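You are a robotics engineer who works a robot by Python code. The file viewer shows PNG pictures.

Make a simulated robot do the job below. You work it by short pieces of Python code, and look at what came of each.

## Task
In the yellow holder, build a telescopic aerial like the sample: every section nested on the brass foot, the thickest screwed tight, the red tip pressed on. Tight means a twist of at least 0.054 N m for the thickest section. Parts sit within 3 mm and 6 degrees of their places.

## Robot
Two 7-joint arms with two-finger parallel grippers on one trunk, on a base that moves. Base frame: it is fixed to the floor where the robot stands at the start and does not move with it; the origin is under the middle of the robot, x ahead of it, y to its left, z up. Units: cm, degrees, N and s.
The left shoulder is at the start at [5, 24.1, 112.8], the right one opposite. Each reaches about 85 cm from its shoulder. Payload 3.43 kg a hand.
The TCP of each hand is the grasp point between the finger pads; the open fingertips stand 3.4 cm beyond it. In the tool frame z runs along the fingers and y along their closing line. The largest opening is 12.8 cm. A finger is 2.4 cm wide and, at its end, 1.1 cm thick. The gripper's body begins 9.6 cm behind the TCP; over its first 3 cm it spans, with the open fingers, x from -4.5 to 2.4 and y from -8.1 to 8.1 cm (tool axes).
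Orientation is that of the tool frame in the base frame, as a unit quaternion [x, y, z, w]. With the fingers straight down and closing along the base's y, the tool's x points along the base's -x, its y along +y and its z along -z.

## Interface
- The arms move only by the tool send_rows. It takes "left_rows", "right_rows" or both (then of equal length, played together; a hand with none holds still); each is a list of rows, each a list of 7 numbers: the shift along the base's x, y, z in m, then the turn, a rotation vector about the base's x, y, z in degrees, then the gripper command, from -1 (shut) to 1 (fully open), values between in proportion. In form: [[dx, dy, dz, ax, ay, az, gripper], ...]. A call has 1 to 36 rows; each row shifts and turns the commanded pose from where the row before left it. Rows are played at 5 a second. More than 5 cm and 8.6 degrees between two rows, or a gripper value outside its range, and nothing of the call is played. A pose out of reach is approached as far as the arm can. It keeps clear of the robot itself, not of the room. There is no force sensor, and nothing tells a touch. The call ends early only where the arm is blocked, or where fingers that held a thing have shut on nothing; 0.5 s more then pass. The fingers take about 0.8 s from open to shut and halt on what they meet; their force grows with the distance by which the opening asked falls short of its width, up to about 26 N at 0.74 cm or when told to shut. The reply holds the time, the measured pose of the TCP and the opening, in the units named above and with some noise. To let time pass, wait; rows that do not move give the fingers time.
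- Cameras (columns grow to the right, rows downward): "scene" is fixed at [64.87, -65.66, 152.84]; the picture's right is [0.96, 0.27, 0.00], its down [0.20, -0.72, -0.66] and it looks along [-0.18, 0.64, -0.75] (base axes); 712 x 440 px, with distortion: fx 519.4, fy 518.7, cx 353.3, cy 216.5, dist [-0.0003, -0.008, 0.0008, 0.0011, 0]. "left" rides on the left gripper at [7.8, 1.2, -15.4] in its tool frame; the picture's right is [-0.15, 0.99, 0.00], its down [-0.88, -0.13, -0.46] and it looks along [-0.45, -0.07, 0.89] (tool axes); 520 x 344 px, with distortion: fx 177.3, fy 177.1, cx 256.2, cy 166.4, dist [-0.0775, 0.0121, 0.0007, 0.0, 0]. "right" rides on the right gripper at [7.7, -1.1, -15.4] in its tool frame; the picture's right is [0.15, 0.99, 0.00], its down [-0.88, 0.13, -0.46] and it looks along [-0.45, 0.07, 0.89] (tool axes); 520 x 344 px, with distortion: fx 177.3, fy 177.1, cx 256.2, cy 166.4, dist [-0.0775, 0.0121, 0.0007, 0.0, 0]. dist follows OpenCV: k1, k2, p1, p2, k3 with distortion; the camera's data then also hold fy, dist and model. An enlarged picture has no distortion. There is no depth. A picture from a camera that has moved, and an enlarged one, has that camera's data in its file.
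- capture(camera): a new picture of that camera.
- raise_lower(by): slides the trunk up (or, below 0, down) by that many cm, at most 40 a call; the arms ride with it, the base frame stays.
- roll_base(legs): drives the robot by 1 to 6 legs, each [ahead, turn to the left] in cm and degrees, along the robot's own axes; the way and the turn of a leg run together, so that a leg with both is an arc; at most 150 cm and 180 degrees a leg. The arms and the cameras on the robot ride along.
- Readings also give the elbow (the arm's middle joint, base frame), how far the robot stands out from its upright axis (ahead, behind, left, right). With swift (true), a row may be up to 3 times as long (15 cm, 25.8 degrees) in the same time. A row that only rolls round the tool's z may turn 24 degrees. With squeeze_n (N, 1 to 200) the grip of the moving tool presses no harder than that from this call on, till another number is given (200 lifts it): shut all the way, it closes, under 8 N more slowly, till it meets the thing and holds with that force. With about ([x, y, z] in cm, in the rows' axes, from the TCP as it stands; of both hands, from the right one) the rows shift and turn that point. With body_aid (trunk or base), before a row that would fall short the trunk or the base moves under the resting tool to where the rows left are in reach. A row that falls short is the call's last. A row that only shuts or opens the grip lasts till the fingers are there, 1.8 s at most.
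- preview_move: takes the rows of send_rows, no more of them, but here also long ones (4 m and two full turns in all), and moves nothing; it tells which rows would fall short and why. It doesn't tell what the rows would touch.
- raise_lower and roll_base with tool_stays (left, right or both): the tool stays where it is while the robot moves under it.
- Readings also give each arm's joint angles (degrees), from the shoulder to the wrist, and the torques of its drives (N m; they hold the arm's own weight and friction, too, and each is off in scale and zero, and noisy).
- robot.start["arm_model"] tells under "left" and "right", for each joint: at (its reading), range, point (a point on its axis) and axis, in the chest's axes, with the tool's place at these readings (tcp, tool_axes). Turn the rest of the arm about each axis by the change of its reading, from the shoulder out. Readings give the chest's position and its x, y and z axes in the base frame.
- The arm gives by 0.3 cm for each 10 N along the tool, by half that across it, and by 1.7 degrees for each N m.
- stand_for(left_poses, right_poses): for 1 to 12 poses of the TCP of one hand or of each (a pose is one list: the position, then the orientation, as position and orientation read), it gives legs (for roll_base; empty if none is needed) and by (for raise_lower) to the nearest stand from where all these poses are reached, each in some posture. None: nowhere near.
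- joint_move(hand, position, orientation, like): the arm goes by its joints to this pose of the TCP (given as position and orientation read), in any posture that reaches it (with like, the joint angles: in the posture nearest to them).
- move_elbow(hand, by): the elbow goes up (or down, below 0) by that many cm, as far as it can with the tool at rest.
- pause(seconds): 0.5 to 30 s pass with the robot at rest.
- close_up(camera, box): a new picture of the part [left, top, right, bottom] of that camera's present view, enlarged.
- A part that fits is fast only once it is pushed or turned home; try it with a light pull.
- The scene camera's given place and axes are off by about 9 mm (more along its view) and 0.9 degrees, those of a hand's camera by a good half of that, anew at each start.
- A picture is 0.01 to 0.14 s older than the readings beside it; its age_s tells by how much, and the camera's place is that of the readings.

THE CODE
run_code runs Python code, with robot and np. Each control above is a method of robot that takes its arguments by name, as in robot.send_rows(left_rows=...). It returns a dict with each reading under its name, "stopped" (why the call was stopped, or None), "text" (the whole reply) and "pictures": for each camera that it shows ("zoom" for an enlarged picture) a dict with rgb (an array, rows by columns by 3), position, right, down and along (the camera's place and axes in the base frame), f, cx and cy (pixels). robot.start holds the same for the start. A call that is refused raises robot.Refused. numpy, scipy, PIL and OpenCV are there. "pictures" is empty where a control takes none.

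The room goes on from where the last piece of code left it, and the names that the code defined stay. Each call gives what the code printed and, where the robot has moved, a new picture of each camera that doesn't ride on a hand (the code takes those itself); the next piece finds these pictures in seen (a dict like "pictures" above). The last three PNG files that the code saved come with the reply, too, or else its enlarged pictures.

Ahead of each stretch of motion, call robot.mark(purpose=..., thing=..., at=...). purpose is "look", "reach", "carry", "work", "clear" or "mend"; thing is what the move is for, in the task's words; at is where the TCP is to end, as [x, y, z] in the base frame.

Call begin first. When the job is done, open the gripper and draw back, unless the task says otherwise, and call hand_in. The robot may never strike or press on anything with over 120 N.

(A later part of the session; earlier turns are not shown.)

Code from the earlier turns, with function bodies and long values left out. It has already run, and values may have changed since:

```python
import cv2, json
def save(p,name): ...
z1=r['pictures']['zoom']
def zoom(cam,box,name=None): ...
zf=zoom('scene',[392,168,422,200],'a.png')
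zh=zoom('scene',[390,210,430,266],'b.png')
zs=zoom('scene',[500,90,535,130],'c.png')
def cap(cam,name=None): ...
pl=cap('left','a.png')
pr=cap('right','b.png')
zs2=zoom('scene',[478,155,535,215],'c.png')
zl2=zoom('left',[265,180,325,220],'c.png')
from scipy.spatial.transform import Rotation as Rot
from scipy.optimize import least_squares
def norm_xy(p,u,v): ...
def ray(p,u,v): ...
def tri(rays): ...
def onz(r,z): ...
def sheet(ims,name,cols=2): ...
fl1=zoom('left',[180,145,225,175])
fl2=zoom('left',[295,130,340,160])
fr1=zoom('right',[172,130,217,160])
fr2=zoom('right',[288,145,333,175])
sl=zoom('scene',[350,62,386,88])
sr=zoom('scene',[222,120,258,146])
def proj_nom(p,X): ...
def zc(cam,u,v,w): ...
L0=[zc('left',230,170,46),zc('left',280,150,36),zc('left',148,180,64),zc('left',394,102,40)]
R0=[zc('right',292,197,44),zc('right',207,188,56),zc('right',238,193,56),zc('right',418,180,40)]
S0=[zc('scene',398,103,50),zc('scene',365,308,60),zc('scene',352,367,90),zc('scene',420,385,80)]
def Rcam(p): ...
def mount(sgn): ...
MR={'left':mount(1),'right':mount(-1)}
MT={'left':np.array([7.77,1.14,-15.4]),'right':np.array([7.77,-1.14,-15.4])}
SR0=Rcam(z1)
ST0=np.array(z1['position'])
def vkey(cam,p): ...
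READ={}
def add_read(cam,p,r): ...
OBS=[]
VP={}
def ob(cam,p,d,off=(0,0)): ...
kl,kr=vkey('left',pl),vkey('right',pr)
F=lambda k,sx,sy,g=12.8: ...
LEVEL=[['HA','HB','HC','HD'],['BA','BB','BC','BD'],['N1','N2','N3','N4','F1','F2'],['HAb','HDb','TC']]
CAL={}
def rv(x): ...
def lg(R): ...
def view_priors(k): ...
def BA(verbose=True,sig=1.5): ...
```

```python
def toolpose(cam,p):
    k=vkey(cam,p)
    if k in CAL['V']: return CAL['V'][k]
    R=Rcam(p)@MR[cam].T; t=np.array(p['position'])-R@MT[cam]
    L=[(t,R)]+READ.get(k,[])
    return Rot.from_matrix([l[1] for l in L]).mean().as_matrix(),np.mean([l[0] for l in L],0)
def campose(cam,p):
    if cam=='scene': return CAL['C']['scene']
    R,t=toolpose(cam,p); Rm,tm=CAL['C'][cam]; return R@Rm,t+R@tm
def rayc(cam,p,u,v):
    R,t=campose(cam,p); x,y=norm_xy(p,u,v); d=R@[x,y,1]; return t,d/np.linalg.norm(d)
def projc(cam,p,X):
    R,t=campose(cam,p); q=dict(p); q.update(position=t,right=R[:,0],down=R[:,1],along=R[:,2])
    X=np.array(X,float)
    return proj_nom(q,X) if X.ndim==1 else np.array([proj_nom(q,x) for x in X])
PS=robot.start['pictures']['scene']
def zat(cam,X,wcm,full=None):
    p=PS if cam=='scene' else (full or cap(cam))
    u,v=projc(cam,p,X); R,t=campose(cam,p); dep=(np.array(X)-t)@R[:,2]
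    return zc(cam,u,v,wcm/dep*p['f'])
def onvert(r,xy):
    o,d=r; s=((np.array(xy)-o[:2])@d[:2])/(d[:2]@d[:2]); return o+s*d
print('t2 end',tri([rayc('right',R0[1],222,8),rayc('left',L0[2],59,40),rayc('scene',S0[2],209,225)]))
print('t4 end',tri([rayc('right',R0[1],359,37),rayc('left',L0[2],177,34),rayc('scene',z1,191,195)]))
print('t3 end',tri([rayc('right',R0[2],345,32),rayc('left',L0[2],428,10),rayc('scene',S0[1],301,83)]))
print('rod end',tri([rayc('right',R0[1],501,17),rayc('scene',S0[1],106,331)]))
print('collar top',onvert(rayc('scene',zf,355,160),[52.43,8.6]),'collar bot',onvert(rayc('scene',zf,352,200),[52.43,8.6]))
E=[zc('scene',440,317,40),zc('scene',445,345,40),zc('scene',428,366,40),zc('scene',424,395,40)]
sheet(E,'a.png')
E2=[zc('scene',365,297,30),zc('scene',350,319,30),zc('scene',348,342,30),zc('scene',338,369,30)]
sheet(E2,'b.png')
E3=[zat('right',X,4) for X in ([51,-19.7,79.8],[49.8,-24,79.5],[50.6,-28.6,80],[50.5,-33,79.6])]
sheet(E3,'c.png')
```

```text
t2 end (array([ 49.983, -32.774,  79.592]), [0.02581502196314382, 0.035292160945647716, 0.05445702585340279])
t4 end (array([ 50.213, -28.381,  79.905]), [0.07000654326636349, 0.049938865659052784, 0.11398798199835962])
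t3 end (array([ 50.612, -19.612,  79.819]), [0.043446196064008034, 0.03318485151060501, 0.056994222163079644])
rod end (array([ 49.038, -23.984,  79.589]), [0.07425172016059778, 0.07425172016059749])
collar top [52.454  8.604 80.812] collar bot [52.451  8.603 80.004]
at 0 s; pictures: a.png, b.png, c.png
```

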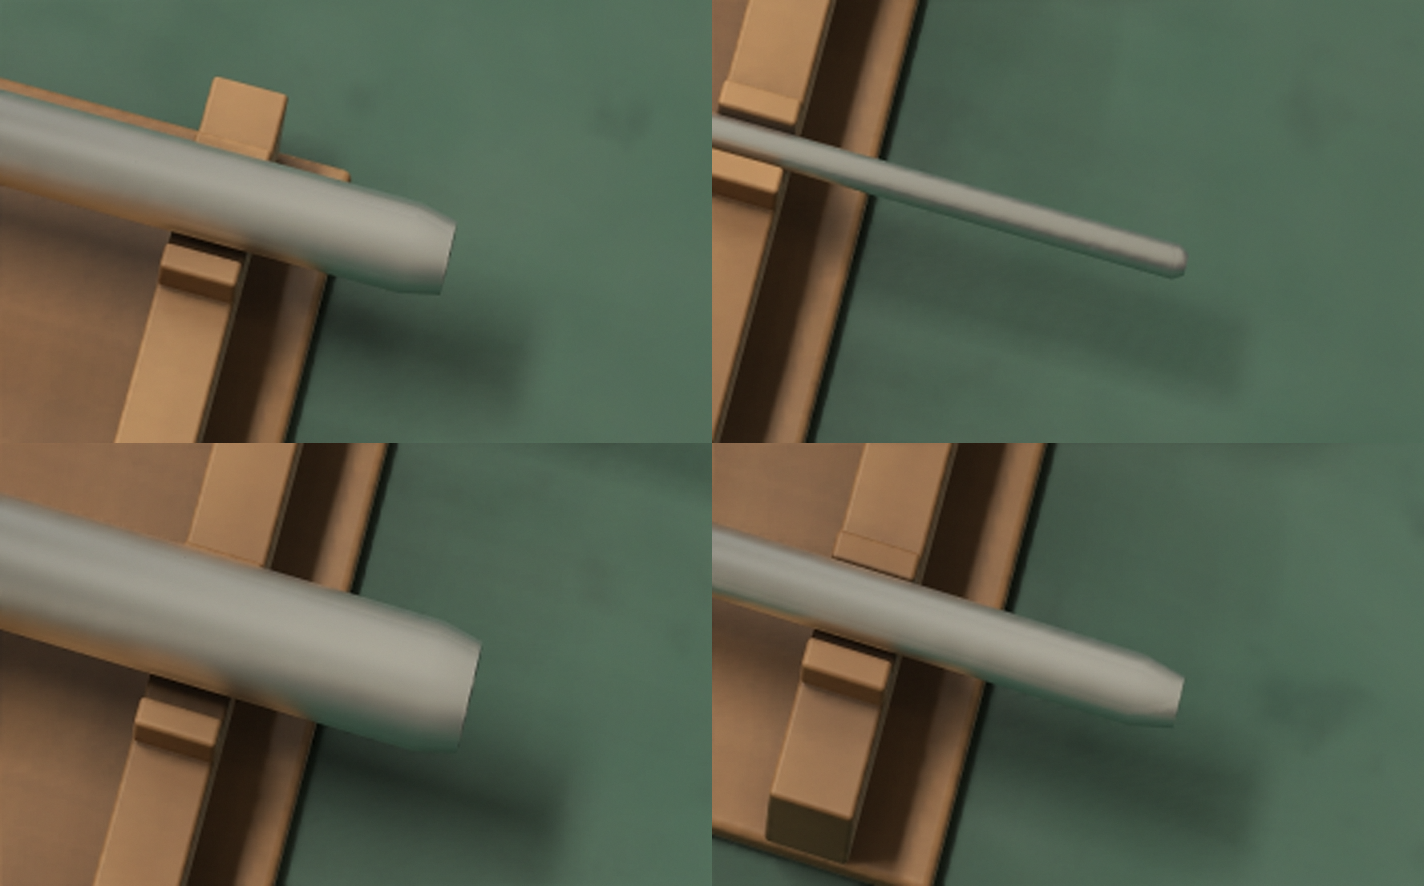

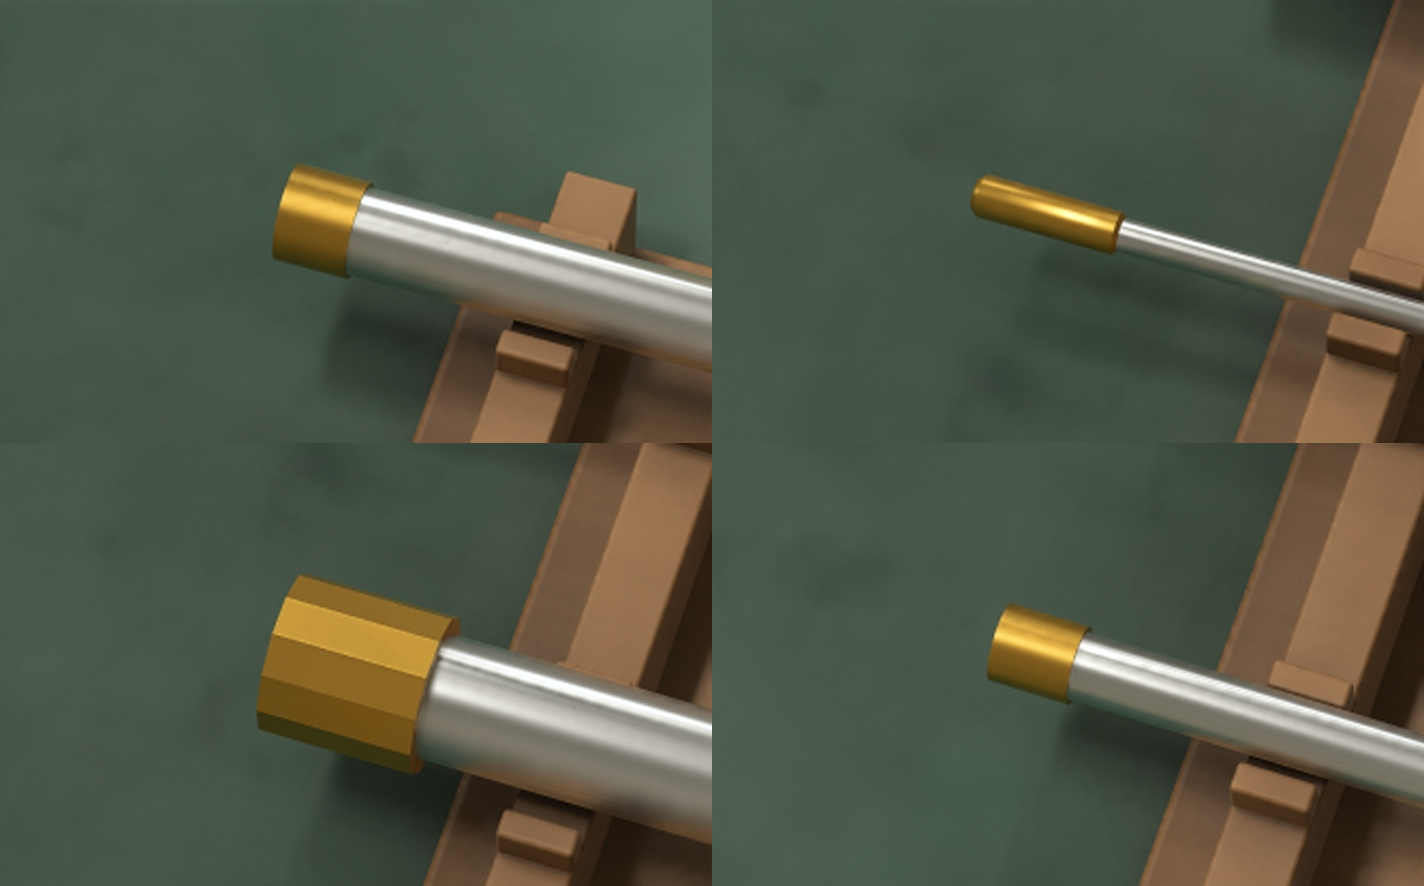

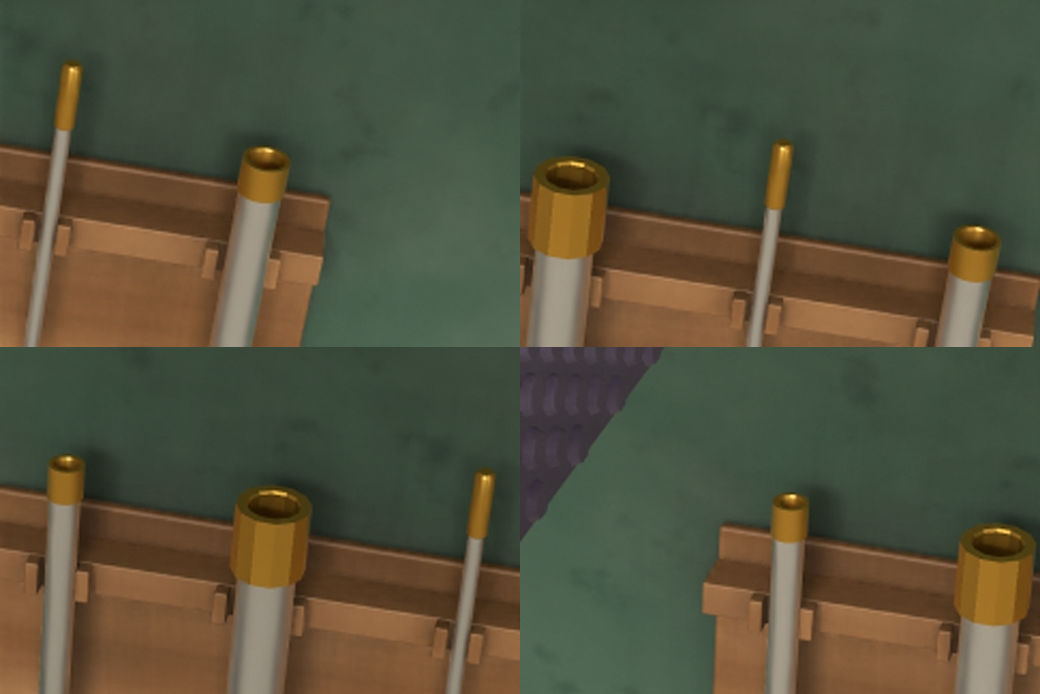

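```python
def sdist(p,a,b,X):
    R,t=campose('scene',p); D=np.linalg.norm(np.array(X)-t)
    return np.linalg.norm(rayc('scene',p,*a)[1]-rayc('scene',p,*b)[1])*D
SEC={}
for n,pa,a,pb,b,z in [('t3',E2[0],(286,211),E[0],(448,260),79.25+0.47),('rod',E2[1],(265,194),E[1],(472,264),79.25+0.16),('t4',E2[2],(279,208),E[2],(470,252),79.25+0.63),('t2',E2[3],(286,199),E[3],(467,259),79.25+0.31)]:
    A=onz(rayc('scene',pa,*a),z);B=onz(rayc('scene',pb,*b),z); SEC[n]=(A,B)
    print(n,A,B,np.linalg.norm(B-A),np.degrees(np.arctan2(*(B-A)[1::-1])))
print('brass d',sdist(E2[0],(373,184),(347,278),SEC['t3'][0]),sdist(E2[1],(413,213),(402,254),SEC['rod'][0]),sdist(E2[2],(457,175),(417,330),SEC['t4'][0]),sdist(E2[3],(378,184),(357,260),SEC['t2'][0]))
print('tube d',sdist(E2[0],(372,191),(350,274),SEC['t3'][0]),sdist(E2[1],(413,220),(405,248),SEC['rod'][0]),sdist(E2[2],(458,193),(424,318),SEC['t4'][0]),sdist(E2[3],(377,191),(360,255),SEC['t2'][0]))
print('brass len',sdist(E2[0],(298,163),(373,184),SEC['t3'][0]),sdist(E2[1],(265,194),(408,234),SEC['rod'][0]),sdist(E2[2],(300,132),(457,175),SEC['t4'][0]))
print('top d',sdist(E[0],(456,225),(440,294),SEC['t3'][1]),sdist(E[2],(482,201),(458,303),SEC['t4'][1]),sdist(E[3],(472,236),(461,283),SEC['t2'][1]))
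SB=[onz(rayc('scene',zs2,*a),81.9) for a in [(227,92),(376,121),(346,273),(193,242)]]
SC=np.mean(SB,0); print(np.array(SB),SC)
for n,a in dict(tiptop=(358,75),tipbot=(337,157),t2=(324,208),t3=(316,241),t4=(307,282)).items(): print(n,onvert(rayc('scene',zs,*a),SC[:2]))
print('tip d',sdist(zs,(299,150),(377,165),[68,12,100]))
zt=zc('scene',524,170,24); save(zt,'a.png')
print('foot d',sdist(zf,(338,110),(376,113),[52.4,8.6,81.8]),sdist(zf,(320,135),(393,141),[52.4,8.6,81.8]),sdist(zf,(299,158),(410,165),[52.4,8.6,81]))
print('tip',onz(rayc('scene',zs2,482,131),78.0))
```

```text
t3 [ 50.58  -19.573  79.72 ] [ 64.978 -20.287  79.72 ] 14.415456619631172 -2.8362267704523565
rod [ 49.006 -23.943  79.41 ] [ 66.749 -24.789  79.41 ] 17.76289395132609 -2.7305189627165647
t4 [ 50.152 -28.349  79.88 ] [ 64.769 -29.006  79.88 ] 14.631382216513508 -2.5733481928065816
t2 [ 49.955 -32.797  79.56 ] [ 64.961 -33.493  79.56 ] 15.021703080942931 -2.655828362498087
brass d 1.0299862063786296 0.43331281751795 1.5536310878779331 0.7321313226406724
tube d 0.9066806146149854 0.2972956017618736 1.2573499442690015 0.6147505410077797
brass len 0.8305224762439104 1.5425287152257117 1.6259791456196493
top d 0.718979237606208 0.9749443508573024 0.4277890317519267
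[[67.724 14.898 81.9  ]
 [71.685 14.724 81.9  ]
 [71.408  8.763 81.9  ]
 [67.481  8.928 81.9  ]] [69.574 11.828 81.9  ]
tiptop [ 69.608  11.826 101.191]
tipbot [69.6   11.827 99.688]
t2 [69.595 11.827 98.733]
t3 [69.598 11.827 98.109]
t4 [69.616 11.825 97.327]
tip d 1.1789742833648353
foot d 0.5435142966058707 1.0446793177854836 1.5949304978152867
tip [74.98  19.406 78.   ]
at 0 s; pictures: a.png
```

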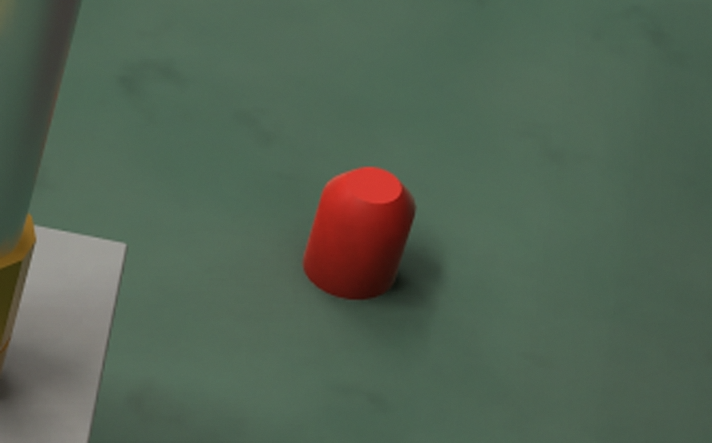

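```python
RD=np.diag([-1.,1,-1])
def Rz(a): return Rot.from_euler('z',a,degrees=True).as_matrix()
def Ry(a): return Rot.from_euler('y',a,degrees=True).as_matrix()
def Rx(a): return Rot.from_euler('x',a,degrees=True).as_matrix()
def ori(yaw,pitch=0): return Rz(yaw)@Ry(-pitch)@RD
CMD={'left':[CAL['V'][kl][1].copy(),CAL['V'][kl][0].copy(),12.8],'right':[CAL['V'][kr][1].copy(),CAL['V'][kr][0].copy(),12.8]}
print(CMD)
def plan(start,wps,v=3.5,w=7.0,n=None,blend=0.0,ramp=2.5):
    # wps: list of (pos,R,gap) ; None keeps the previous value
    P=[list(start)]
    for q in wps:
        q=list(q)+[None]*(3-len(q)); P.append([P[-1][i] if q[i] is None else (np.array(q[i],float) if i<2 else q[i]) for i in range(3)])
    T=[max(np.linalg.norm(b[0]-a[0])/v,np.degrees(Rot.from_matrix(b[1]@a[1].T).magnitude())/w,1e-3) for a,b in zip(P,P[1:])]
    S=np.r_[0,np.cumsum(T)]
    def at(s):
        s=min(max(s,0),S[-1]); i=min(np.searchsorted(S,s,side='right')-1,len(T)-1); u=(s-S[i])/T[i]; a,b=P[i],P[i+1]
        return a[0]+u*(b[0]-a[0]),Rot.from_rotvec(u*Rot.from_matrix(b[1]@a[1].T).as_rotvec()).as_matrix()@a[1],a[2]+u*(b[2]-a[2])
    N=n or int(np.ceil(S[-1]+ramp))
    k=np.arange(N)+0.5; sp=np.minimum(1,np.minimum(k,N-k)/ramp); ss=np.cumsum(sp)/sp.sum()*S[-1]
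    out=[]
    for s in ss:
        p,R,g=at(s); b=min(blend,s,S[-1]-s)
        if b>1e-6:
            L=[at(s+e*b) for e in np.linspace(-1,1,7)]; p=np.mean([l[0] for l in L],0); R=Rot.from_matrix([l[1] for l in L]).mean().as_matrix()
        out.append([p,R,g])
    return out
def torows(start,poses):
    rows=[];a=start
    for b in poses:
        rows.append([float(x) for x in np.r_[(b[0]-a[0])/100,Rot.from_matrix(b[1]@a[1].T).as_rotvec(degrees=True),np.clip(b[2]/6.4-1,-1,1)]]); a=b
    return rows
LAST={'r':robot.start}; LOG=[]
def show(r,hands):
    for h in hands:
        R=Rot.from_quat(r[h+'_orientation']).as_matrix()
        print(h,'t',r['time'],'cmd',CMD[h][0],'read-cmd',np.array(r[h+'_position'])-CMD[h][0],'rot',Rot.from_matrix(R@CMD[h][1].T).as_rotvec(degrees=True),'gap',r[h+'_finger_gap'],'stopped',r['stopped'])
        print('   q',r[h+'_joint angles'],'tau',r[h+'_joint torques'],'elbow',r[h+'_elbow'],'chest z',r['chest position'][2])
def play(pl_,**kw):
    rows={h+'_rows':torows(CMD[h],p) for h,p in pl_.items()}
    r=robot.send_rows(**rows,**kw)
    for h,p in pl_.items(): CMD[h]=[p[-1][0].copy(),p[-1][1].copy(),p[-1][2]]
    LAST['r']=r; LOG.append(({h:list(CMD[h]) for h in CMD},{k:v for k,v in r.items() if k!='pictures'})); show(r,pl_)
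    if r['stopped']: print(r['text'])
    return r
def go(h,wps,squeeze_n=None,**kw):
    return play({h:plan(CMD[h],wps,**kw)},**({'squeeze_n':squeeze_n} if squeeze_n else {}))
def prev(h,wps):
    P=[list(CMD[h])]
    for q in wps:
        q=list(q)+[None]*(3-len(q)); P.append([P[-1][i] if q[i] is None else (np.array(q[i],float) if i<2 else q[i]) for i in range(3)])
    r=robot.preview_move(**{h+'_rows':torows(P[0],P[1:])}); print(r['text']); return r
prev('left',[([52.44,8.6,87],ori(87.3)),([52.44,8.6,83.5],),([52.44,8.6,89],),([55.8,-4.55,89],),([55.8,-4.55,85.4],)])
for yaw in (0,15,30):
    prev('right',[([57.5,-24.3,88],ori(-2.7)),([57.5,-24.3,82],),([57.5,-24.3,88],),(np.array([55.8,-4.55,96])-2.5*ori(yaw,90)[:,2],ori(yaw,90)),([53.3,-4.55,90],),([53.3,-4.55,111],),([53.3,-4.55,90],)])
```

```text
{'left': [array([ 43.836,   4.278, 104.305]), array([[-1.   , -0.001, -0.001],
       [-0.001,  1.   , -0.   ],
       [ 0.001, -0.   , -1.   ]]), 12.8], 'right': [array([ 31.341, -20.217, 108.617]), array([[-1.   , -0.   ,  0.002],
       [-0.   ,  1.   ,  0.002],
       [-0.002,  0.002, -1.   ]]), 12.8]}
every row is in reach
right hand would fall short: row 1, 2, 3, 4, 5, 6, 7 (row 1: joint 1, 2 at its end (1 is at the shoulder); short by 4.0 cm and 0.0 degrees; another posture of the arm reaches the last pose; with body_aid the robot looks for a place from which the rows are in reach)
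right hand would fall short: row 1, 2, 3, 4, 5, 6, 7 (row 1: joint 1, 2 at its end (1 is at the shoulder); short by 4.0 cm and 0.0 degrees; another posture of the arm reaches the last pose; with body_aid the robot looks for a place from which the rows are in reach)
right hand would fall short: row 1, 2, 3, 4, 5, 6, 7 (row 1: joint 1, 2 at its end (1 is at the shoulder); short by 4.0 cm and 0.0 degrees; another posture of the arm reaches the last pose; with body_aid the robot looks for a place from which the rows are in reach)
at 0 s; pictures: scene
```

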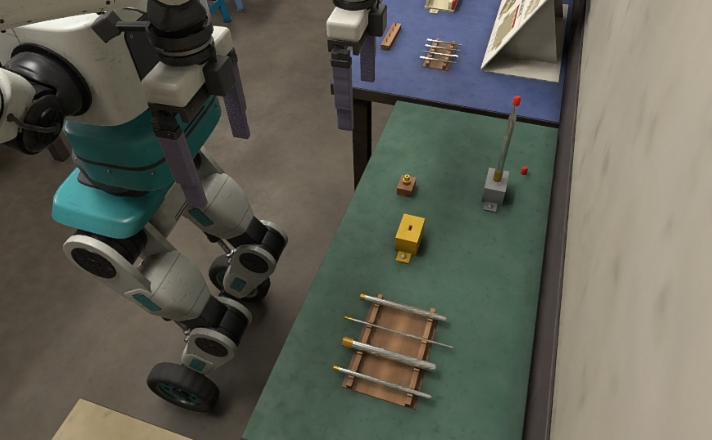

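```python
AM=robot.start['arm_model']
def fk(h,q,chest=(0,0,112.8),pts=False):
    m=AM[h]; R=np.eye(3); t=np.zeros(3); P=[]
    for i in range(7):
        a=np.array(m['axis'][i]); a/=np.linalg.norm(a); p=np.array(m['point'][i]); P.append(R@p+t+chest)
        Ri=rv(a*np.radians(q[i]-m['at'][i])); t=t+R@(p-Ri@p); R=R@Ri
    out=(R@m['tcp']+t+chest,R@np.array(m['tool_axes']).T)
    return out+(np.array(P),) if pts else out
def ik(h,p,R,q0,chest=(0,0,112.8),wl=0.3,wq=0.002):
    lo,hi=np.array(AM[h]['range']).T; mid=(lo+hi)/2; half=(hi-lo)/2
    def f(q):
        a,B=fk(h,q,chest); return np.r_[(a-p)*10,np.degrees(Rot.from_matrix(B@R.T).as_rotvec())*5,wl*((q-mid)/half)**3,wq*(q-q0)]
    s=least_squares(f,np.clip(q0,lo+1,hi-1),bounds=(lo,hi),max_nfev=200); return s.x,np.linalg.norm(s.fun[:6])
rng=np.random.default_rng(0)
for yaw0,name in ((-2.7,'cam below'),(177.3,'cam above')):
    sols=[]
    lo,hi=np.array(AM['right']['range']).T
    for i in range(12):
        q,e=ik('right',np.array([58,-28,82.]),ori(yaw0),rng.uniform(lo,hi),wq=0)
        if e<0.1 and not any(np.abs(q-s).max()<25 for s in sols): sols.append(q)
    for s in sols:
        print(name,s.round(0),fk('right',s,pts=True)[2][3])
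        for yaw in (0,25):
            Rf=Rz(yaw)@Ry(-90)@Rz(2.7)@ori(yaw0)
            path=plan([np.array([58,-28,86.]),ori(yaw0),3],[(np.array([55.8,-4.55,110])-2.5*Rf[:,2],Rf),(np.array([55.8,-4.55,91])-2.5*Rf[:,2],)],v=6,w=15)
            q=s; Q=[]
            for p,R,g in path:
                q,e=ik('right',p,R,q); Q.append(np.r_[q,e])
            Q=np.array(Q); print('    yaw',yaw,'min',Q.min(0).round(0),'max',Q.max(0).round(1),'end',q.round(0))
```

```text
cam below [  99.  -23.  124.   65. -112.  -67.  -32.] [ 33.974 -13.525 116.463]
    yaw 0 min [  84.  -23.  134.   72. -123. -109. -150.    0.] max [139.4 -23.  147.  132.1   6.3 -46.2 -31.7 215.7] end [  84.  -23.  147.   94.    6. -106. -150.]
    yaw 25 min [  92.  -23.  133.   71. -120. -111. -149.    0.] max [137.2 -23.  147.  123.6 -13.3 -49.  -33.1 134.2] end [  92.  -23.  147.  100.  -13. -110. -149.]
cam below [  86.   36.  -96.   65.  -89.   80. -148.] [ 31.192 -40.662 110.573]
    yaw 0 min [  91.   -9. -147.   72. -164.   74. -144.    0.] max [124.3  45.5 -96.9 126.9 -88.8 104.1 -27.1   7.5] end [ 102.   -9. -147.  110. -164.  104.  -27.]
    yaw 25 min [   5.   11.  -96.   71. -164.   20. -172.    0.] max [  94.2   53.9  -19.8  131.6  -88.4   82.  -104.1   35.8] end [   5.   21.  -25.  115. -164.   20. -172.]
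cam below [ 82.  36. -90.  65.  86. -83.  32.] [ 31.    -40.741 109.285]
    yaw 0 min [  17.   14.  -93.   72.  -58. -100.   36.    0.] max [ 93.4  45.8 -56.2 126.9  87.7 -62.8  93.6   0. ] end [ 17.  14. -56. 110. -58. -63.  71.]
    yaw 25 min [ 19.  34. -91.  71. -40. -85.  35.   0.] max [ 88.7  53.1 -51.8 132.1  88.1 -33.1  74.8   0. ] end [ 19.  34. -52. 116. -40. -33.  74.]
cam above [  83.   36.  -91.   65.   87.  -83. -148.] [ 31.034 -40.732 109.501]
    yaw 0 min [  23.   17.  -98.   72.  -55. -100. -144.    0.] max [ 98.   45.8 -62.7 126.9  88.2 -68.6 -81.8   0. ] end [  23.   17.  -63.  110.  -55.  -69. -105.]
    yaw 25 min [  36.   39.  -92.   71.  -45.  -84. -145.    0.] max [ 90.5  53.8 -72.  132.1  88.5 -43.8 -87.8   0. ] end [ 36.  41. -72. 116. -45. -44. -88.]
cam above [ 86.  36. -97.  65. -89.  80.  32.] [ 31.202 -40.651 110.609]
    yaw 0 min [  91.   -9. -147.   72. -164.   75.   36.    0.] max [118.6  45.6 -95.1 126.9 -88.6 104.1 152.9   7.5] end [ 102.   -9. -147.  110. -164.  104.  153.]
    yaw 25 min [  -6.  -23.  -97.   71. -164.   27.  -37.    0.] max [ 92.4  53.7  -6.6 131.6 -88.2  81.9  71.6  13.2] end [  -6.   -7.  -12.  116. -149.   27.  -37.]
cam above [ 63. -21.  51.  65. 126. 102. -28.] [ 31.76  -14.274 100.467]
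    yaw 0 min [ 11. -23. -50.  72. 119.  57. -29.   0.] max [ 63.3   9.5  45.3 126.9 162.  113.7  66.5   0. ] end [ 11.   9. -50. 110. 119.  57.  66.]
    yaw 25 min [  16.  -23. -130.   71.  127.   44.  -30.    0.] max [115.1  45.2  46.6 132.  164.  114.9 124.8  53.5] end [ 36.  41. -72. 116. 135.  44.  92.]
cam above [102. -21. 131.  65.  62.  64. -30.] [ 34.104 -14.503 117.856]
    yaw 0 min [ 102.  -23.  136.   72.   57.   46. -145.    0.] max [139.4 -22.2 147.  132.1 164.  107.6 -31.  215.6] end [ 102.  -23.  147.  113.  164.  103. -145.]
    yaw 25 min [  94.  -23.  136.   71.   58.   49. -149.    0.] max [137.2 -21.9 147.  123.6 164.  110.8 -32.2 134.1] end [  94.  -23.  147.  102.  164.  110. -149.]
cam above [  60.  -19.   44.   65.  -48. -105.  154.] [ 31.485 -15.374  99.119]
    yaw 0 min [ -13.  -23.  -23.   72.  -48. -114.  153.    0.] max [ 61.2 -19.2  40.5 131.7 -18.9 -13.7 172.   44.9] end [-13. -23. -16. 114. -19. -14. 172.]
    yaw 25 min [  -6.  -22.  -13.   71.  -48. -115.  142.    0.] max [ 61.7  -7.4  41.4 132.1  32.  -27.  172.    0. ] end [ -6.  -7. -12. 116.  32. -27. 142.]
cam above [  99.  -23.  124.   65. -112.  -67.  148.] [ 33.975 -13.526 116.453]
    yaw 0 min [  84.  -23.  134.   72. -123. -109.   30.    0.] max [139.4 -23.  147.  132.1   6.3 -46.2 148.3 215.7] end [  84.  -23.  147.   94.    6. -106.   30.]
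    yaw 25 min [  92.  -23.  133.   71. -120. -111.   31.    0.] max [137.2 -23.  147.  123.6 -13.3 -49.  146.9 134.2] end [  92.  -23.  147.  100.  -13. -110.   31.]
at 0 s; pictures: none, as the robot has not moved
```

```python
robot.mark(purpose='reach',thing='brass foot',at=[52.44,8.6,83.5])
r=go('left',[([52.44,8.6,90.5],ori(87.3),4.0),([52.44,8.6,87.0],)],blend=1.0)
def snap(h):
    p=cap(h); k=vkey(h,p)
    if k not in READ and h+'_position' in LAST['r']: add_read(h,p,LAST['r'])
    return p
print(r.keys(),r['pictures'].keys())
p1=snap('left'); save(p1,'a.png')
L1=[zat('left',[52.44,8.6,80.5],7.5,p1),zat('left',[55.8,-4.55,81.9],9,p1),zat('left',[50.4,8.7,83.6],4,p1),zat('left',[54.4,8.5,83.6],4,p1)]
sheet(L1,'b.png')
s1=zat('scene',[52.44,8.6,83],9); save(s1,'c.png')
```

```text
left t 3.7 cmd [52.44  8.6  87.  ] read-cmd [ 0.02 -0.13 -0.21] rot [ 0.158 -0.166 -0.217] gap 4.0 stopped None
   q [92.3, 19.6, -98.2, 78.1, -86.5, 83.3, -34.9] tau [13.21, 1.69, 6.68, -0.86, -0.14, 0.0, 0.15] elbow [34.65, 32.37, 113.61] chest z 112.8
dict_keys(['stopped', 'text', 'time', 'left_position', 'left_orientation', 'left_finger_gap', 'left_joint angles', 'left_joint torques', 'left_elbow', 'right_position', 'right_orientation', 'right_finger_gap', 'right_joint angles', 'right_joint torques', 'right_elbow', "left joints allow a turn about the tool's z of", 'trunk travel left (down, up)', 'robot x, y, heading', 'stands out', 'chest position', 'chest axes', 'pictures']) dict_keys([])
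at 4 s; pictures: scene, a.png, b.png, c.png
```

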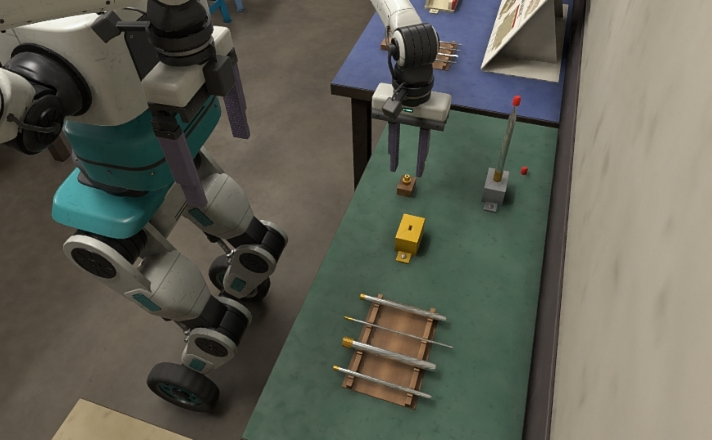

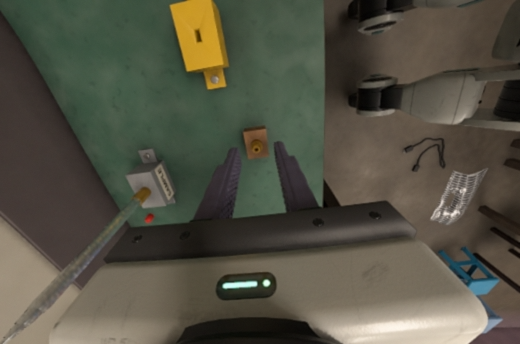

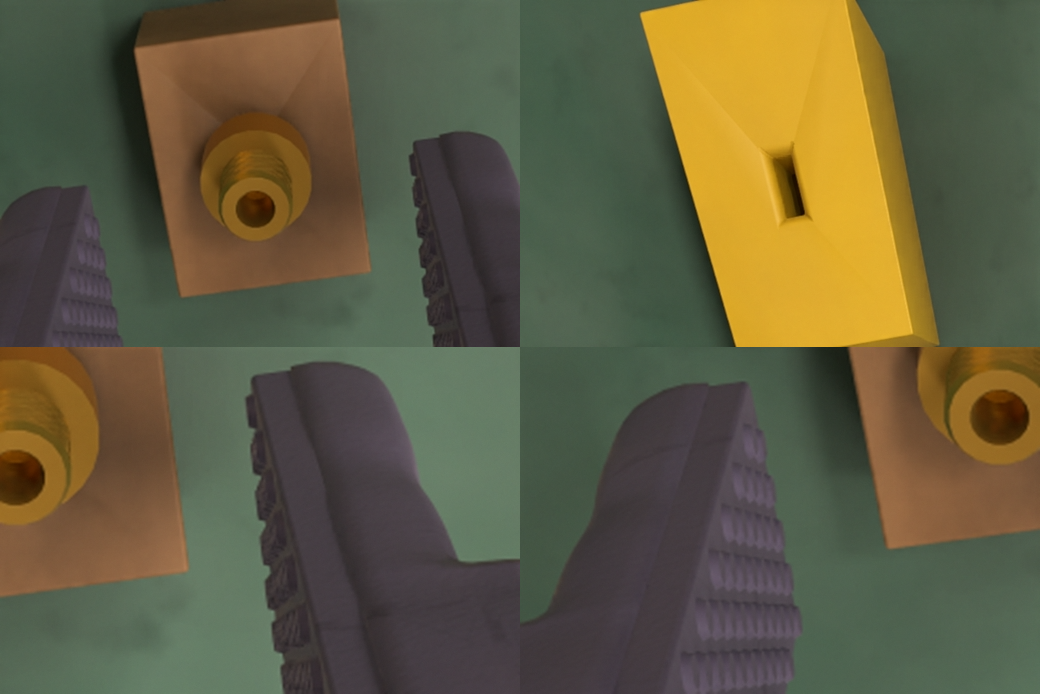

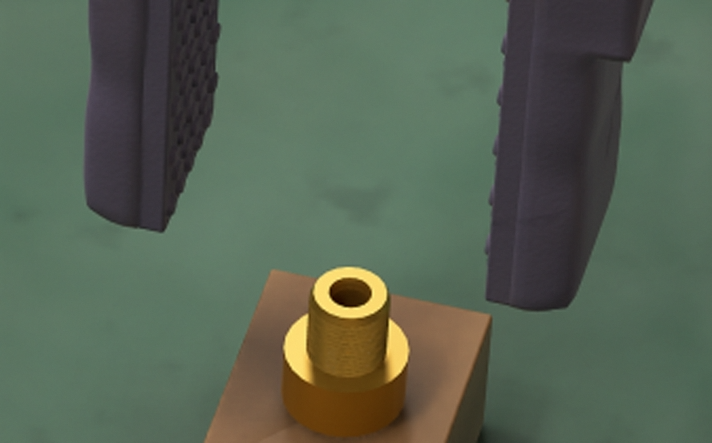

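```python
L1b=[zc('left',198,44,132),zat('left',[69.6,11.8,81.9],14,p1),zat('left',[75,19.4,79],6,p1),zat('left',[55.9,-1.6,81.9],6,p1)]
sheet(L1b,'a.png')
print(fk('left',r['left_joint angles'])[0], toolpose('left',p1)[1], r["left joints allow a turn about the tool's z of"])
```

```text
[52.322  8.466 86.681] [52.383  8.548 86.766] [130.0, -210.0]
at 4 s; pictures: a.png
```

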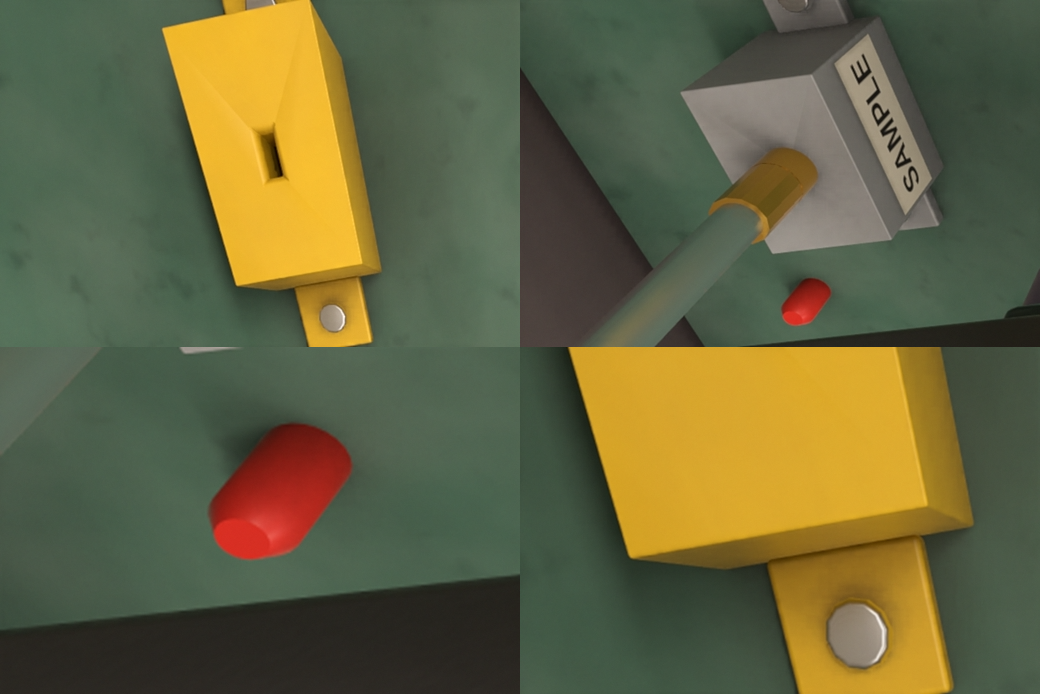

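```python
k1=vkey('left',p1)
ob('left',L1[0],dict(BC=(135,48),BD=(340,19),BA=(371,271),BB=(180,297),foot0=(255,208)))
ob('left',L1[1],dict(HC=(120,13)))
ob('left',L1b[3],dict(HA=(926,506),HB=(630,559),HAb=(973,525),boltp=(857,636)),off=(520,347))
ob('left',L0[0],dict(boltp=(442,129)))
ob('left',L1b[1],dict(SC=(681,92),SD=(811,74),SA=(891,239),SB=(773,254)),off=(520,0))
ob('scene',zs2,dict(SA=(227,92),SB=(376,121),SC=(346,273),SD=(193,242)))
ob('left',zl2,dict(SD=(180,207),SA=(368,194)))
ob('left',L1b[2],dict(tiptop=(242,539)),off=(0,347)); ob('scene',zt,dict(tiptop=(375,186)))
ob('left',L1[2],{F(k1,1,1,4.0):(251,376)},off=(0,347)); ob('left',L1[3],{F(k1,1,-1,4.0):(747,381)},off=(520,347))
ob('scene',s1,{F(k1,1,1,4.0):(163,233),F(k1,1,-1,4.0):(487,302)})
LEVEL[0]+=['SA','SB','SC','SD']
BA()
R,t=CAL['V'][k1]; print(t,Rot.from_matrix(R@CMD['left'][1].T).as_rotvec(degrees=True),R.T@(CAL['P']['foot0']-t))
```

```text
cost 34.21301186394746 n 150 rms 0.41365615391431865
scene [ 0.223 -1.416  0.795] [-0.406  0.221  0.624] sd [0.087 0.099 0.088] [0.171 0.131 0.181]
left [ 0.331 -0.149 -0.283] [ 0.266 -0.014 -0.582] sd [0.111 0.097 0.088] [0.045 0.038 0.064]
right [-0.574 -0.052  0.236] [ 0.373  0.423 -0.603] sd [0.124 0.107 0.092] [0.052 0.047 0.071]
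fg [1.167 0.083 3.414]
BA [51.082 10.657 79.956] [0.051 0.052 0.075]
BB [54.047 10.524 79.959] [0.054 0.054 0.075]
BC [53.853  6.55  79.957] [0.053 0.049 0.075]
BD [50.884  6.692 79.956] [0.05  0.047 0.075]
F1 [ 61.508 -35.224  79.322] [0.096 0.078 0.092]
F2 [ 62.265 -35.226  79.324] [0.097 0.078 0.092]
HA [54.016 -1.51  81.941] [0.053 0.044 0.075]
HAb [53.995 -1.487 78.049] [0.059 0.047 0.091]
HB [57.972 -1.678 81.942] [0.057 0.047 0.076]
HC [57.687 -7.651 81.943] [0.06  0.048 0.075]
HD [53.732 -7.434 81.939] [0.056 0.05  0.076]
HDb [53.732 -7.416 78.018] [0.062 0.05  0.086]
N1 [ 52.559 -34.797  79.319] [0.083 0.076 0.091]
N2 [ 53.285 -34.798  79.323] [0.085 0.076 0.091]
N3 [ 53.309 -18.072  79.321] [0.065 0.059 0.091]
N4 [ 54.074 -18.091  79.321] [0.066 0.059 0.091]
SA [67.791 14.85  81.943] [0.077 0.076 0.076]
SB [71.738 14.686 81.943] [0.085 0.087 0.076]
SC [71.448  8.718 81.942] [0.082 0.077 0.076]
SD [67.518  8.886 81.942] [0.074 0.068 0.076]
TC [44.064 37.764 78.043] [0.074 0.113 0.093]
boltm [55.639 -8.778 78.745] [0.066 0.063 0.102]
boltp [56.03  -0.357 78.782] [0.075 0.049 0.184]
foot0 [52.466  8.591 81.8  ] [0.05  0.051 0.078]
tiptop [75.044 19.353 79.463] [0.088 0.096 0.094]
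[52.359  8.528 86.749] [ 0.183 -0.129 -0.28 ] [-0.052 -0.093  4.95 ]
at 4 s; pictures: none, as the robot has not moved
```

```python
def rel(h,d,rot=None,gap=None,**kw):
    R=CMD[h][1] if rot is None else Rot.from_rotvec(rot,degrees=True).as_matrix()@CMD[h][1]
    return go(h,[(CMD[h][0]+np.array(d,float),R,gap)],**kw)
def grip(h,gap,squeeze_n=None,n=1):
    return play({h:[[CMD[h][0],CMD[h][1],gap]]*n},**({'squeeze_n':squeeze_n} if squeeze_n else {}))
r=rel('left',[0.10,0.07,-3.2],rot=[-0.15,0.13,0.25],gap=2.6,n=5)
p2=snap('left'); L2=zat('left',[52.46,8.6,80.3],7.5,p2); s2=zat('scene',[52.46,8.6,80.5],8)
sheet([L2,s2],'a.png')
```

```text
left t 5.0 cmd [52.54  8.67 83.8 ] read-cmd [-0.16 -0.21  0.08] rot [0.319 0.191 0.019] gap 2.71 stopped None
   q [89.5, 19.0, -99.4, 76.7, -88.1, 80.8, -35.1] tau [13.4, 1.28, 6.69, -0.93, -0.13, 0.03, 0.13] elbow [34.81, 32.32, 112.14] chest z 112.8
at 5 s; pictures: scene, a.png
```

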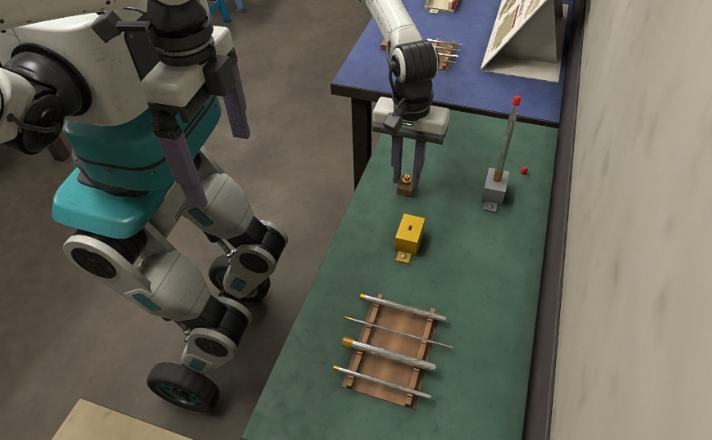

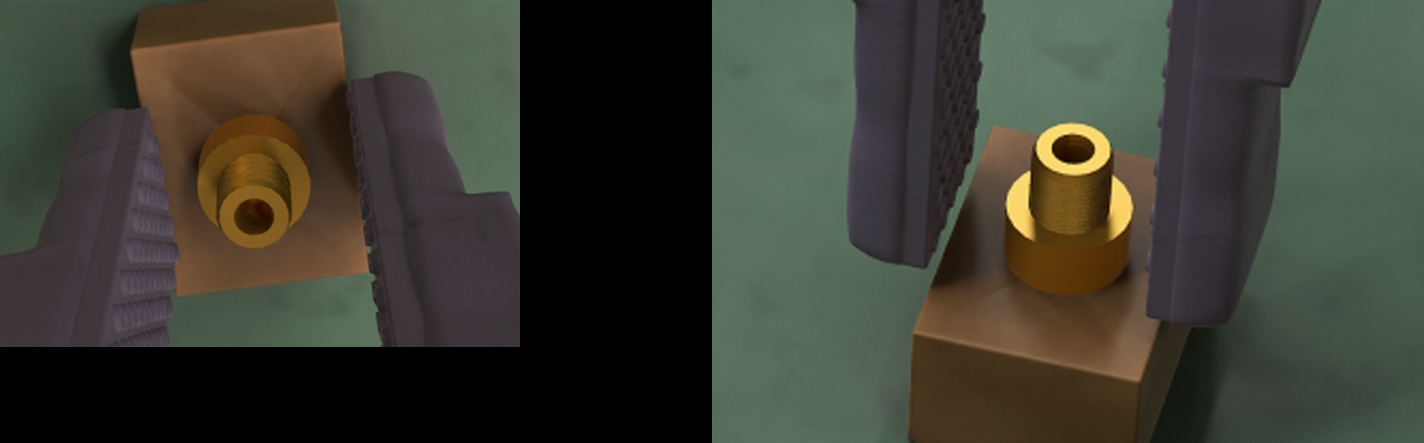

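```python
def fitview(h,p,hobs,sobs=(),gap=None):
    # hobs: list of (pic,X or name,(u,v)); sobs: list of (pic,(sx,sy) or tool point,(u,v))
    k=vkey(h,p); VP_=VP.get(k); CAL['V'].pop(k,None); R0,t0=toolpose(h,p); Rm,tm=CAL['C'][h]; Rs,ts=CAL['C']['scene']; fg=CAL['fg']
    H=[(CAL['P'][X] if isinstance(X,str) else np.array(X),norm_xy(q,*uv),q['f']) for q,X,uv in hobs]
    S=[(np.array([s[0]*fg[0],s[1]*(gap/2+fg[1]),fg[2]]) if len(s)==2 else np.array(s),norm_xy(q,*uv),q['f']) for q,s,uv in sobs]
    def res(x):
        R=rv(x[:3])@R0; t=t0+x[3:]; o=[]
        for X,xy,f in H:
            q=(R@Rm).T@(X-t-R@tm); o.append((q[:2]/q[2]-xy)*f/1.0)
        for X,xy,f in S:
            q=Rs.T@(t+R@X-ts); o.append((q[:2]/q[2]-xy)*f/2.0)
        return np.r_[np.concatenate(o),np.degrees(x[:3])/0.12,x[3:]/0.08]
    s=least_squares(res,np.zeros(6),loss='soft_l1',f_scale=2); R=rv(s.x[:3])@R0; t=t0+s.x[3:]; CAL['V'][k]=(R,t)
    print('fit',t,'act-cmd',t-CMD[h][0],Rot.from_matrix(R@CMD[h][1].T).as_rotvec(degrees=True),'res',s.fun.round(1)); return R,t
R,t=fitview('left',p2,[(L2,'BC',(131,50)),(L2,'BD',(341,22)),(L2,'foot0',(254,215))],[(s2,(1,1),(926-712,269)),(s2,(1,-1),(1148-712,317))],2.65)
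print(CAL['P']['foot0']-(t+1.8*R[:,2]),'tip z',t[2]-3.41)
```

```text
fit [52.385  8.517 83.8  ] act-cmd [-0.155 -0.153 -0.   ] [ 0.237  0.158 -0.109] res [ 0.5 -0.3 -0.8 -0.7  0.8  1.1  1.1  0.3 -2.2 -0.6 -0.1 -0.   0.2 -0.8  0.2 -0.1]
[ 0.09   0.071 -0.199] tip z 80.38960768317642
at 5 s; pictures: none, as the robot has not moved
```

```python
r=rel('left',[0.09,0.07,-0.27],n=2)
p3=snap('left'); L3=zat('left',[52.46,8.6,80.3],7.5,p3); s3=zat('scene',[52.46,8.6,80.5],8)
sheet([L3,s3],'a.png')
```

```text
left t 5.8 cmd [52.63  8.74 83.53] read-cmd [-0.11 -0.13 -0.03] rot [0.319 0.191 0.098] gap 2.71 stopped None
   q [89.2, 19.0, -99.5, 76.0, -88.2, 80.6, -35.6] tau [13.08, 0.85, 6.6, -1.08, 0.01, 0.04, 0.05] elbow [34.9, 32.36, 112.2] chest z 112.8
at 6 s; pictures: scene, a.png
```

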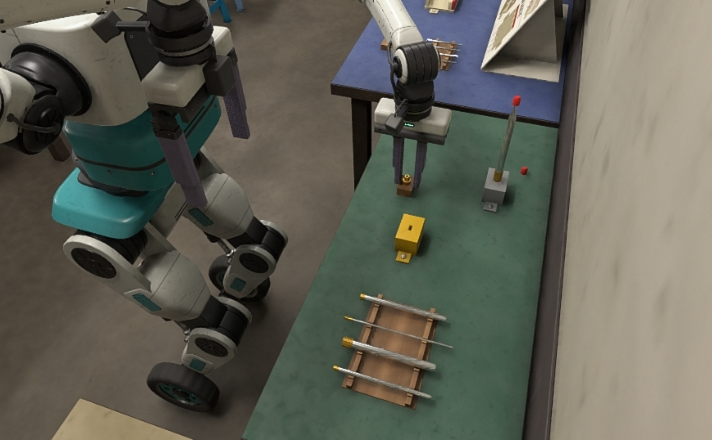

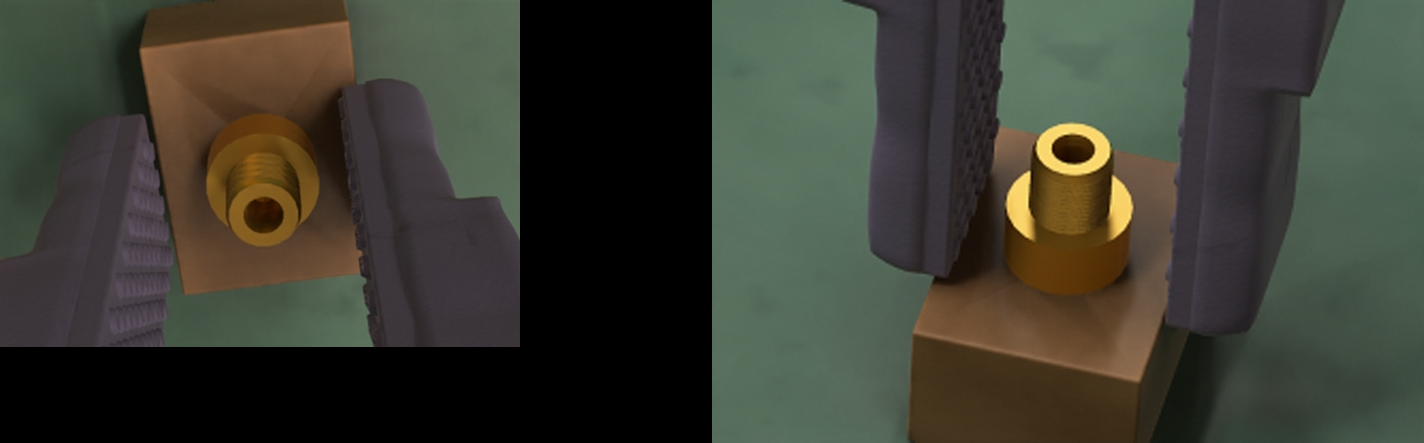

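```python
R,t=fitview('left',p3,[(L3,'BC',(140,49)),(L3,'BD',(350,21)),(L3,'BB',(184,294)),(L3,'foot0',(264,214))],[(s3,(1,1),(947-712,278)),(s3,(1,-1),(1167-712,326))],2.65)
print(CAL['P']['foot0']-(t+1.8*R[:,2]),'tip z',t[2]-3.41)
for c,rr in LOG: print(c['left'][0],fk('left',rr['left_joint angles'])[0],rr['left_position'],rr['chest position'],rr['robot x, y, heading'])
```

```text
fit [52.638  8.68  83.545] act-cmd [ 0.008 -0.06   0.015] [0.24  0.173 0.009] res [ 0.6 -0.5 -0.9 -0.6  0.1  1.   0.1  0.5  1.4  0.4 -1.  -0.7  0.1 -0.1  0.2  0.7  0.1  0.3]
[-0.162 -0.092  0.055] tip z 80.13506133933542
[52.44  8.6  87.  ] [52.322  8.466 86.681] [52.46, 8.47, 86.79] [0.07, -0.02, 112.8] [0.05, 0.34, 0.2]
[52.54  8.67 83.8 ] [52.404  8.455 83.763] [52.38, 8.46, 83.88] [0.07, -0.02, 112.8] [0.05, 0.34, 0.2]
[52.63  8.74 83.53] [52.653  8.69  83.476] [52.52, 8.61, 83.5] [0.07, -0.02, 112.8] [0.05, 0.34, 0.2]
at 6 s; pictures: none, as the robot has not moved
```

```python
P=np.array([52.47,8.63,83.52]); Rc=ori(87.3)
r=play({'left':[[P,Rc,2.6],[P,Rc,2.6],[P,Rc,0]]},squeeze_n=15)
print(fk('left',r['left_joint angles'])[0])
p4=snap('left'); L4=zat('left',[52.46,8.6,80.3],7.5,p4); s4=zat('scene',[52.46,8.6,80.5],8)
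sheet([L4,s4],'a.png')
```

```text
left t 7.5 cmd [52.47  8.63 83.52] read-cmd [-0.08 -0.06  0.  ] rot [0.17  0.32  0.269] gap 1.53 stopped None
   q [89.1, 19.1, -99.5, 76.6, -88.3, 80.5, -35.2] tau [13.54, 1.5, 6.74, -0.93, -0.01, 0.07, 0.07] elbow [34.97, 32.75, 112.0] chest z 112.8
[52.394  8.559 83.381]
at 7 s; pictures: scene, a.png
```

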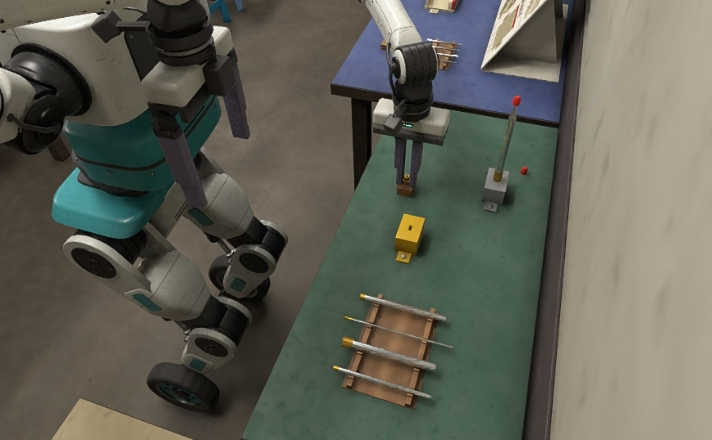

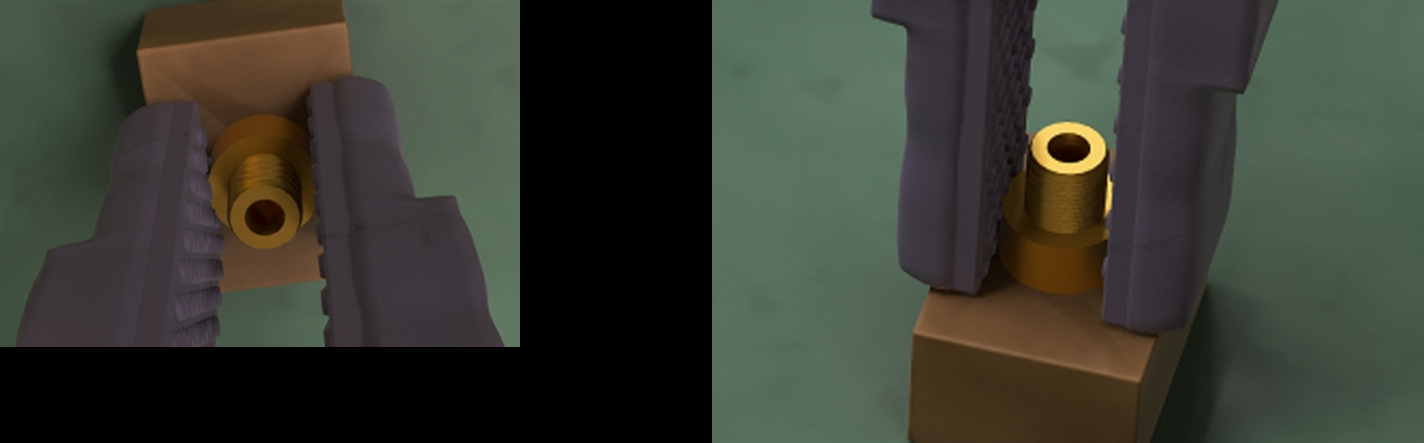

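```python
HCEN=np.mean([CAL['P'][n] for n in ('HA','HB','HC','HD')],0); print(HCEN)
robot.mark(purpose='carry',thing='brass foot',at=[float(HCEN[0]),float(HCEN[1]),85.5])
def chain(h,segs,hold=0):
    st=CMD[h]; out=[]
    for wps,kw in segs:
        out+=plan(st,wps,**kw); st=out[-1]
    return out+[out[-1]]*hold
ps=chain('left',[([([52.47,8.63,88.8],),([HCEN[0],HCEN[1],88.2],)],dict(v=1.8,blend=1.0,ramp=4))],hold=2)
r=play({'left':ps})
print(fk('left',r['left_joint angles'])[0])
p5=snap('left'); L5=zat('left',HCEN+[0,0,0.5],11,p5); s5=zat('scene',HCEN+[0,0,2.2],9); pr5=cap('right'); R5=zat('right',HCEN+[0,0,2],11,pr5)
sheet([s5,L5,R5],'a.png')
```

```text
[55.852 -4.568 81.941]
left t 9.0 cmd [55.852 -4.568 88.2  ] read-cmd [-2.932 11.798  0.45 ] rot [0.004 0.162 0.269] gap 0.98 stopped stopped in row 6 (left hand): the held thing left the tool; the commanded pose is now the measured one
   q [93.6, 17.3, -96.7, 75.2, -85.1, 85.6, -35.1] tau [13.92, 2.02, 6.5, -0.84, -0.14, 0.08, 0.17] elbow [35.27, 31.31, 114.5] chest z 112.8
time: 9.0
left_position: [52.92, 7.23, 88.65]
left_orientation: [-0.692, 0.722, 0.001, -0.001]
left_finger_gap: 0.98
left_joint angles: [93.6, 17.3, -96.7, 75.2, -85.1, 85.6, -35.1]
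left_joint torques: [13.92, 2.02, 6.5, -0.84, -0.14, 0.08, 0.17]
left_elbow: [35.27, 31.31, 114.5]
right_position: [31.29, -20.37, 108.63]
right_orientation: [-0.001, 1.0, 0.001, 0.0]
right_finger_gap: 12.8
right_joint angles: [-16.6, 137.5, 46.3, 122.4, -41.4, 81.3, -124.8]
right_joint torques: [6.92, 3.83, 3.4, -4.2, 0.01, 0.01, -0.08]
right_elbow: [12.93, -44.11, 135.08]
left joints allow a turn about the tool's z of: [130.0, -210.0]
trunk travel left (down, up): [-29.9, 10.2]
robot x, y, heading: [0.05, 0.34, 0.2]
stands out: [59.5, 28.0, 37.9, 51.2]
chest position: [0.07, -0.04, 112.8]
chest axes: [[1.0, 0.0, -0.0001], [0.0, 1.0, 0.0003], [0.0001, -0.0003, 1.0]]
stopped in row 6 (left hand): the held thing left the tool; the commanded pose is now the measured one
[52.817  7.292 88.647]
at 9 s; pictures: scene, a.png
```

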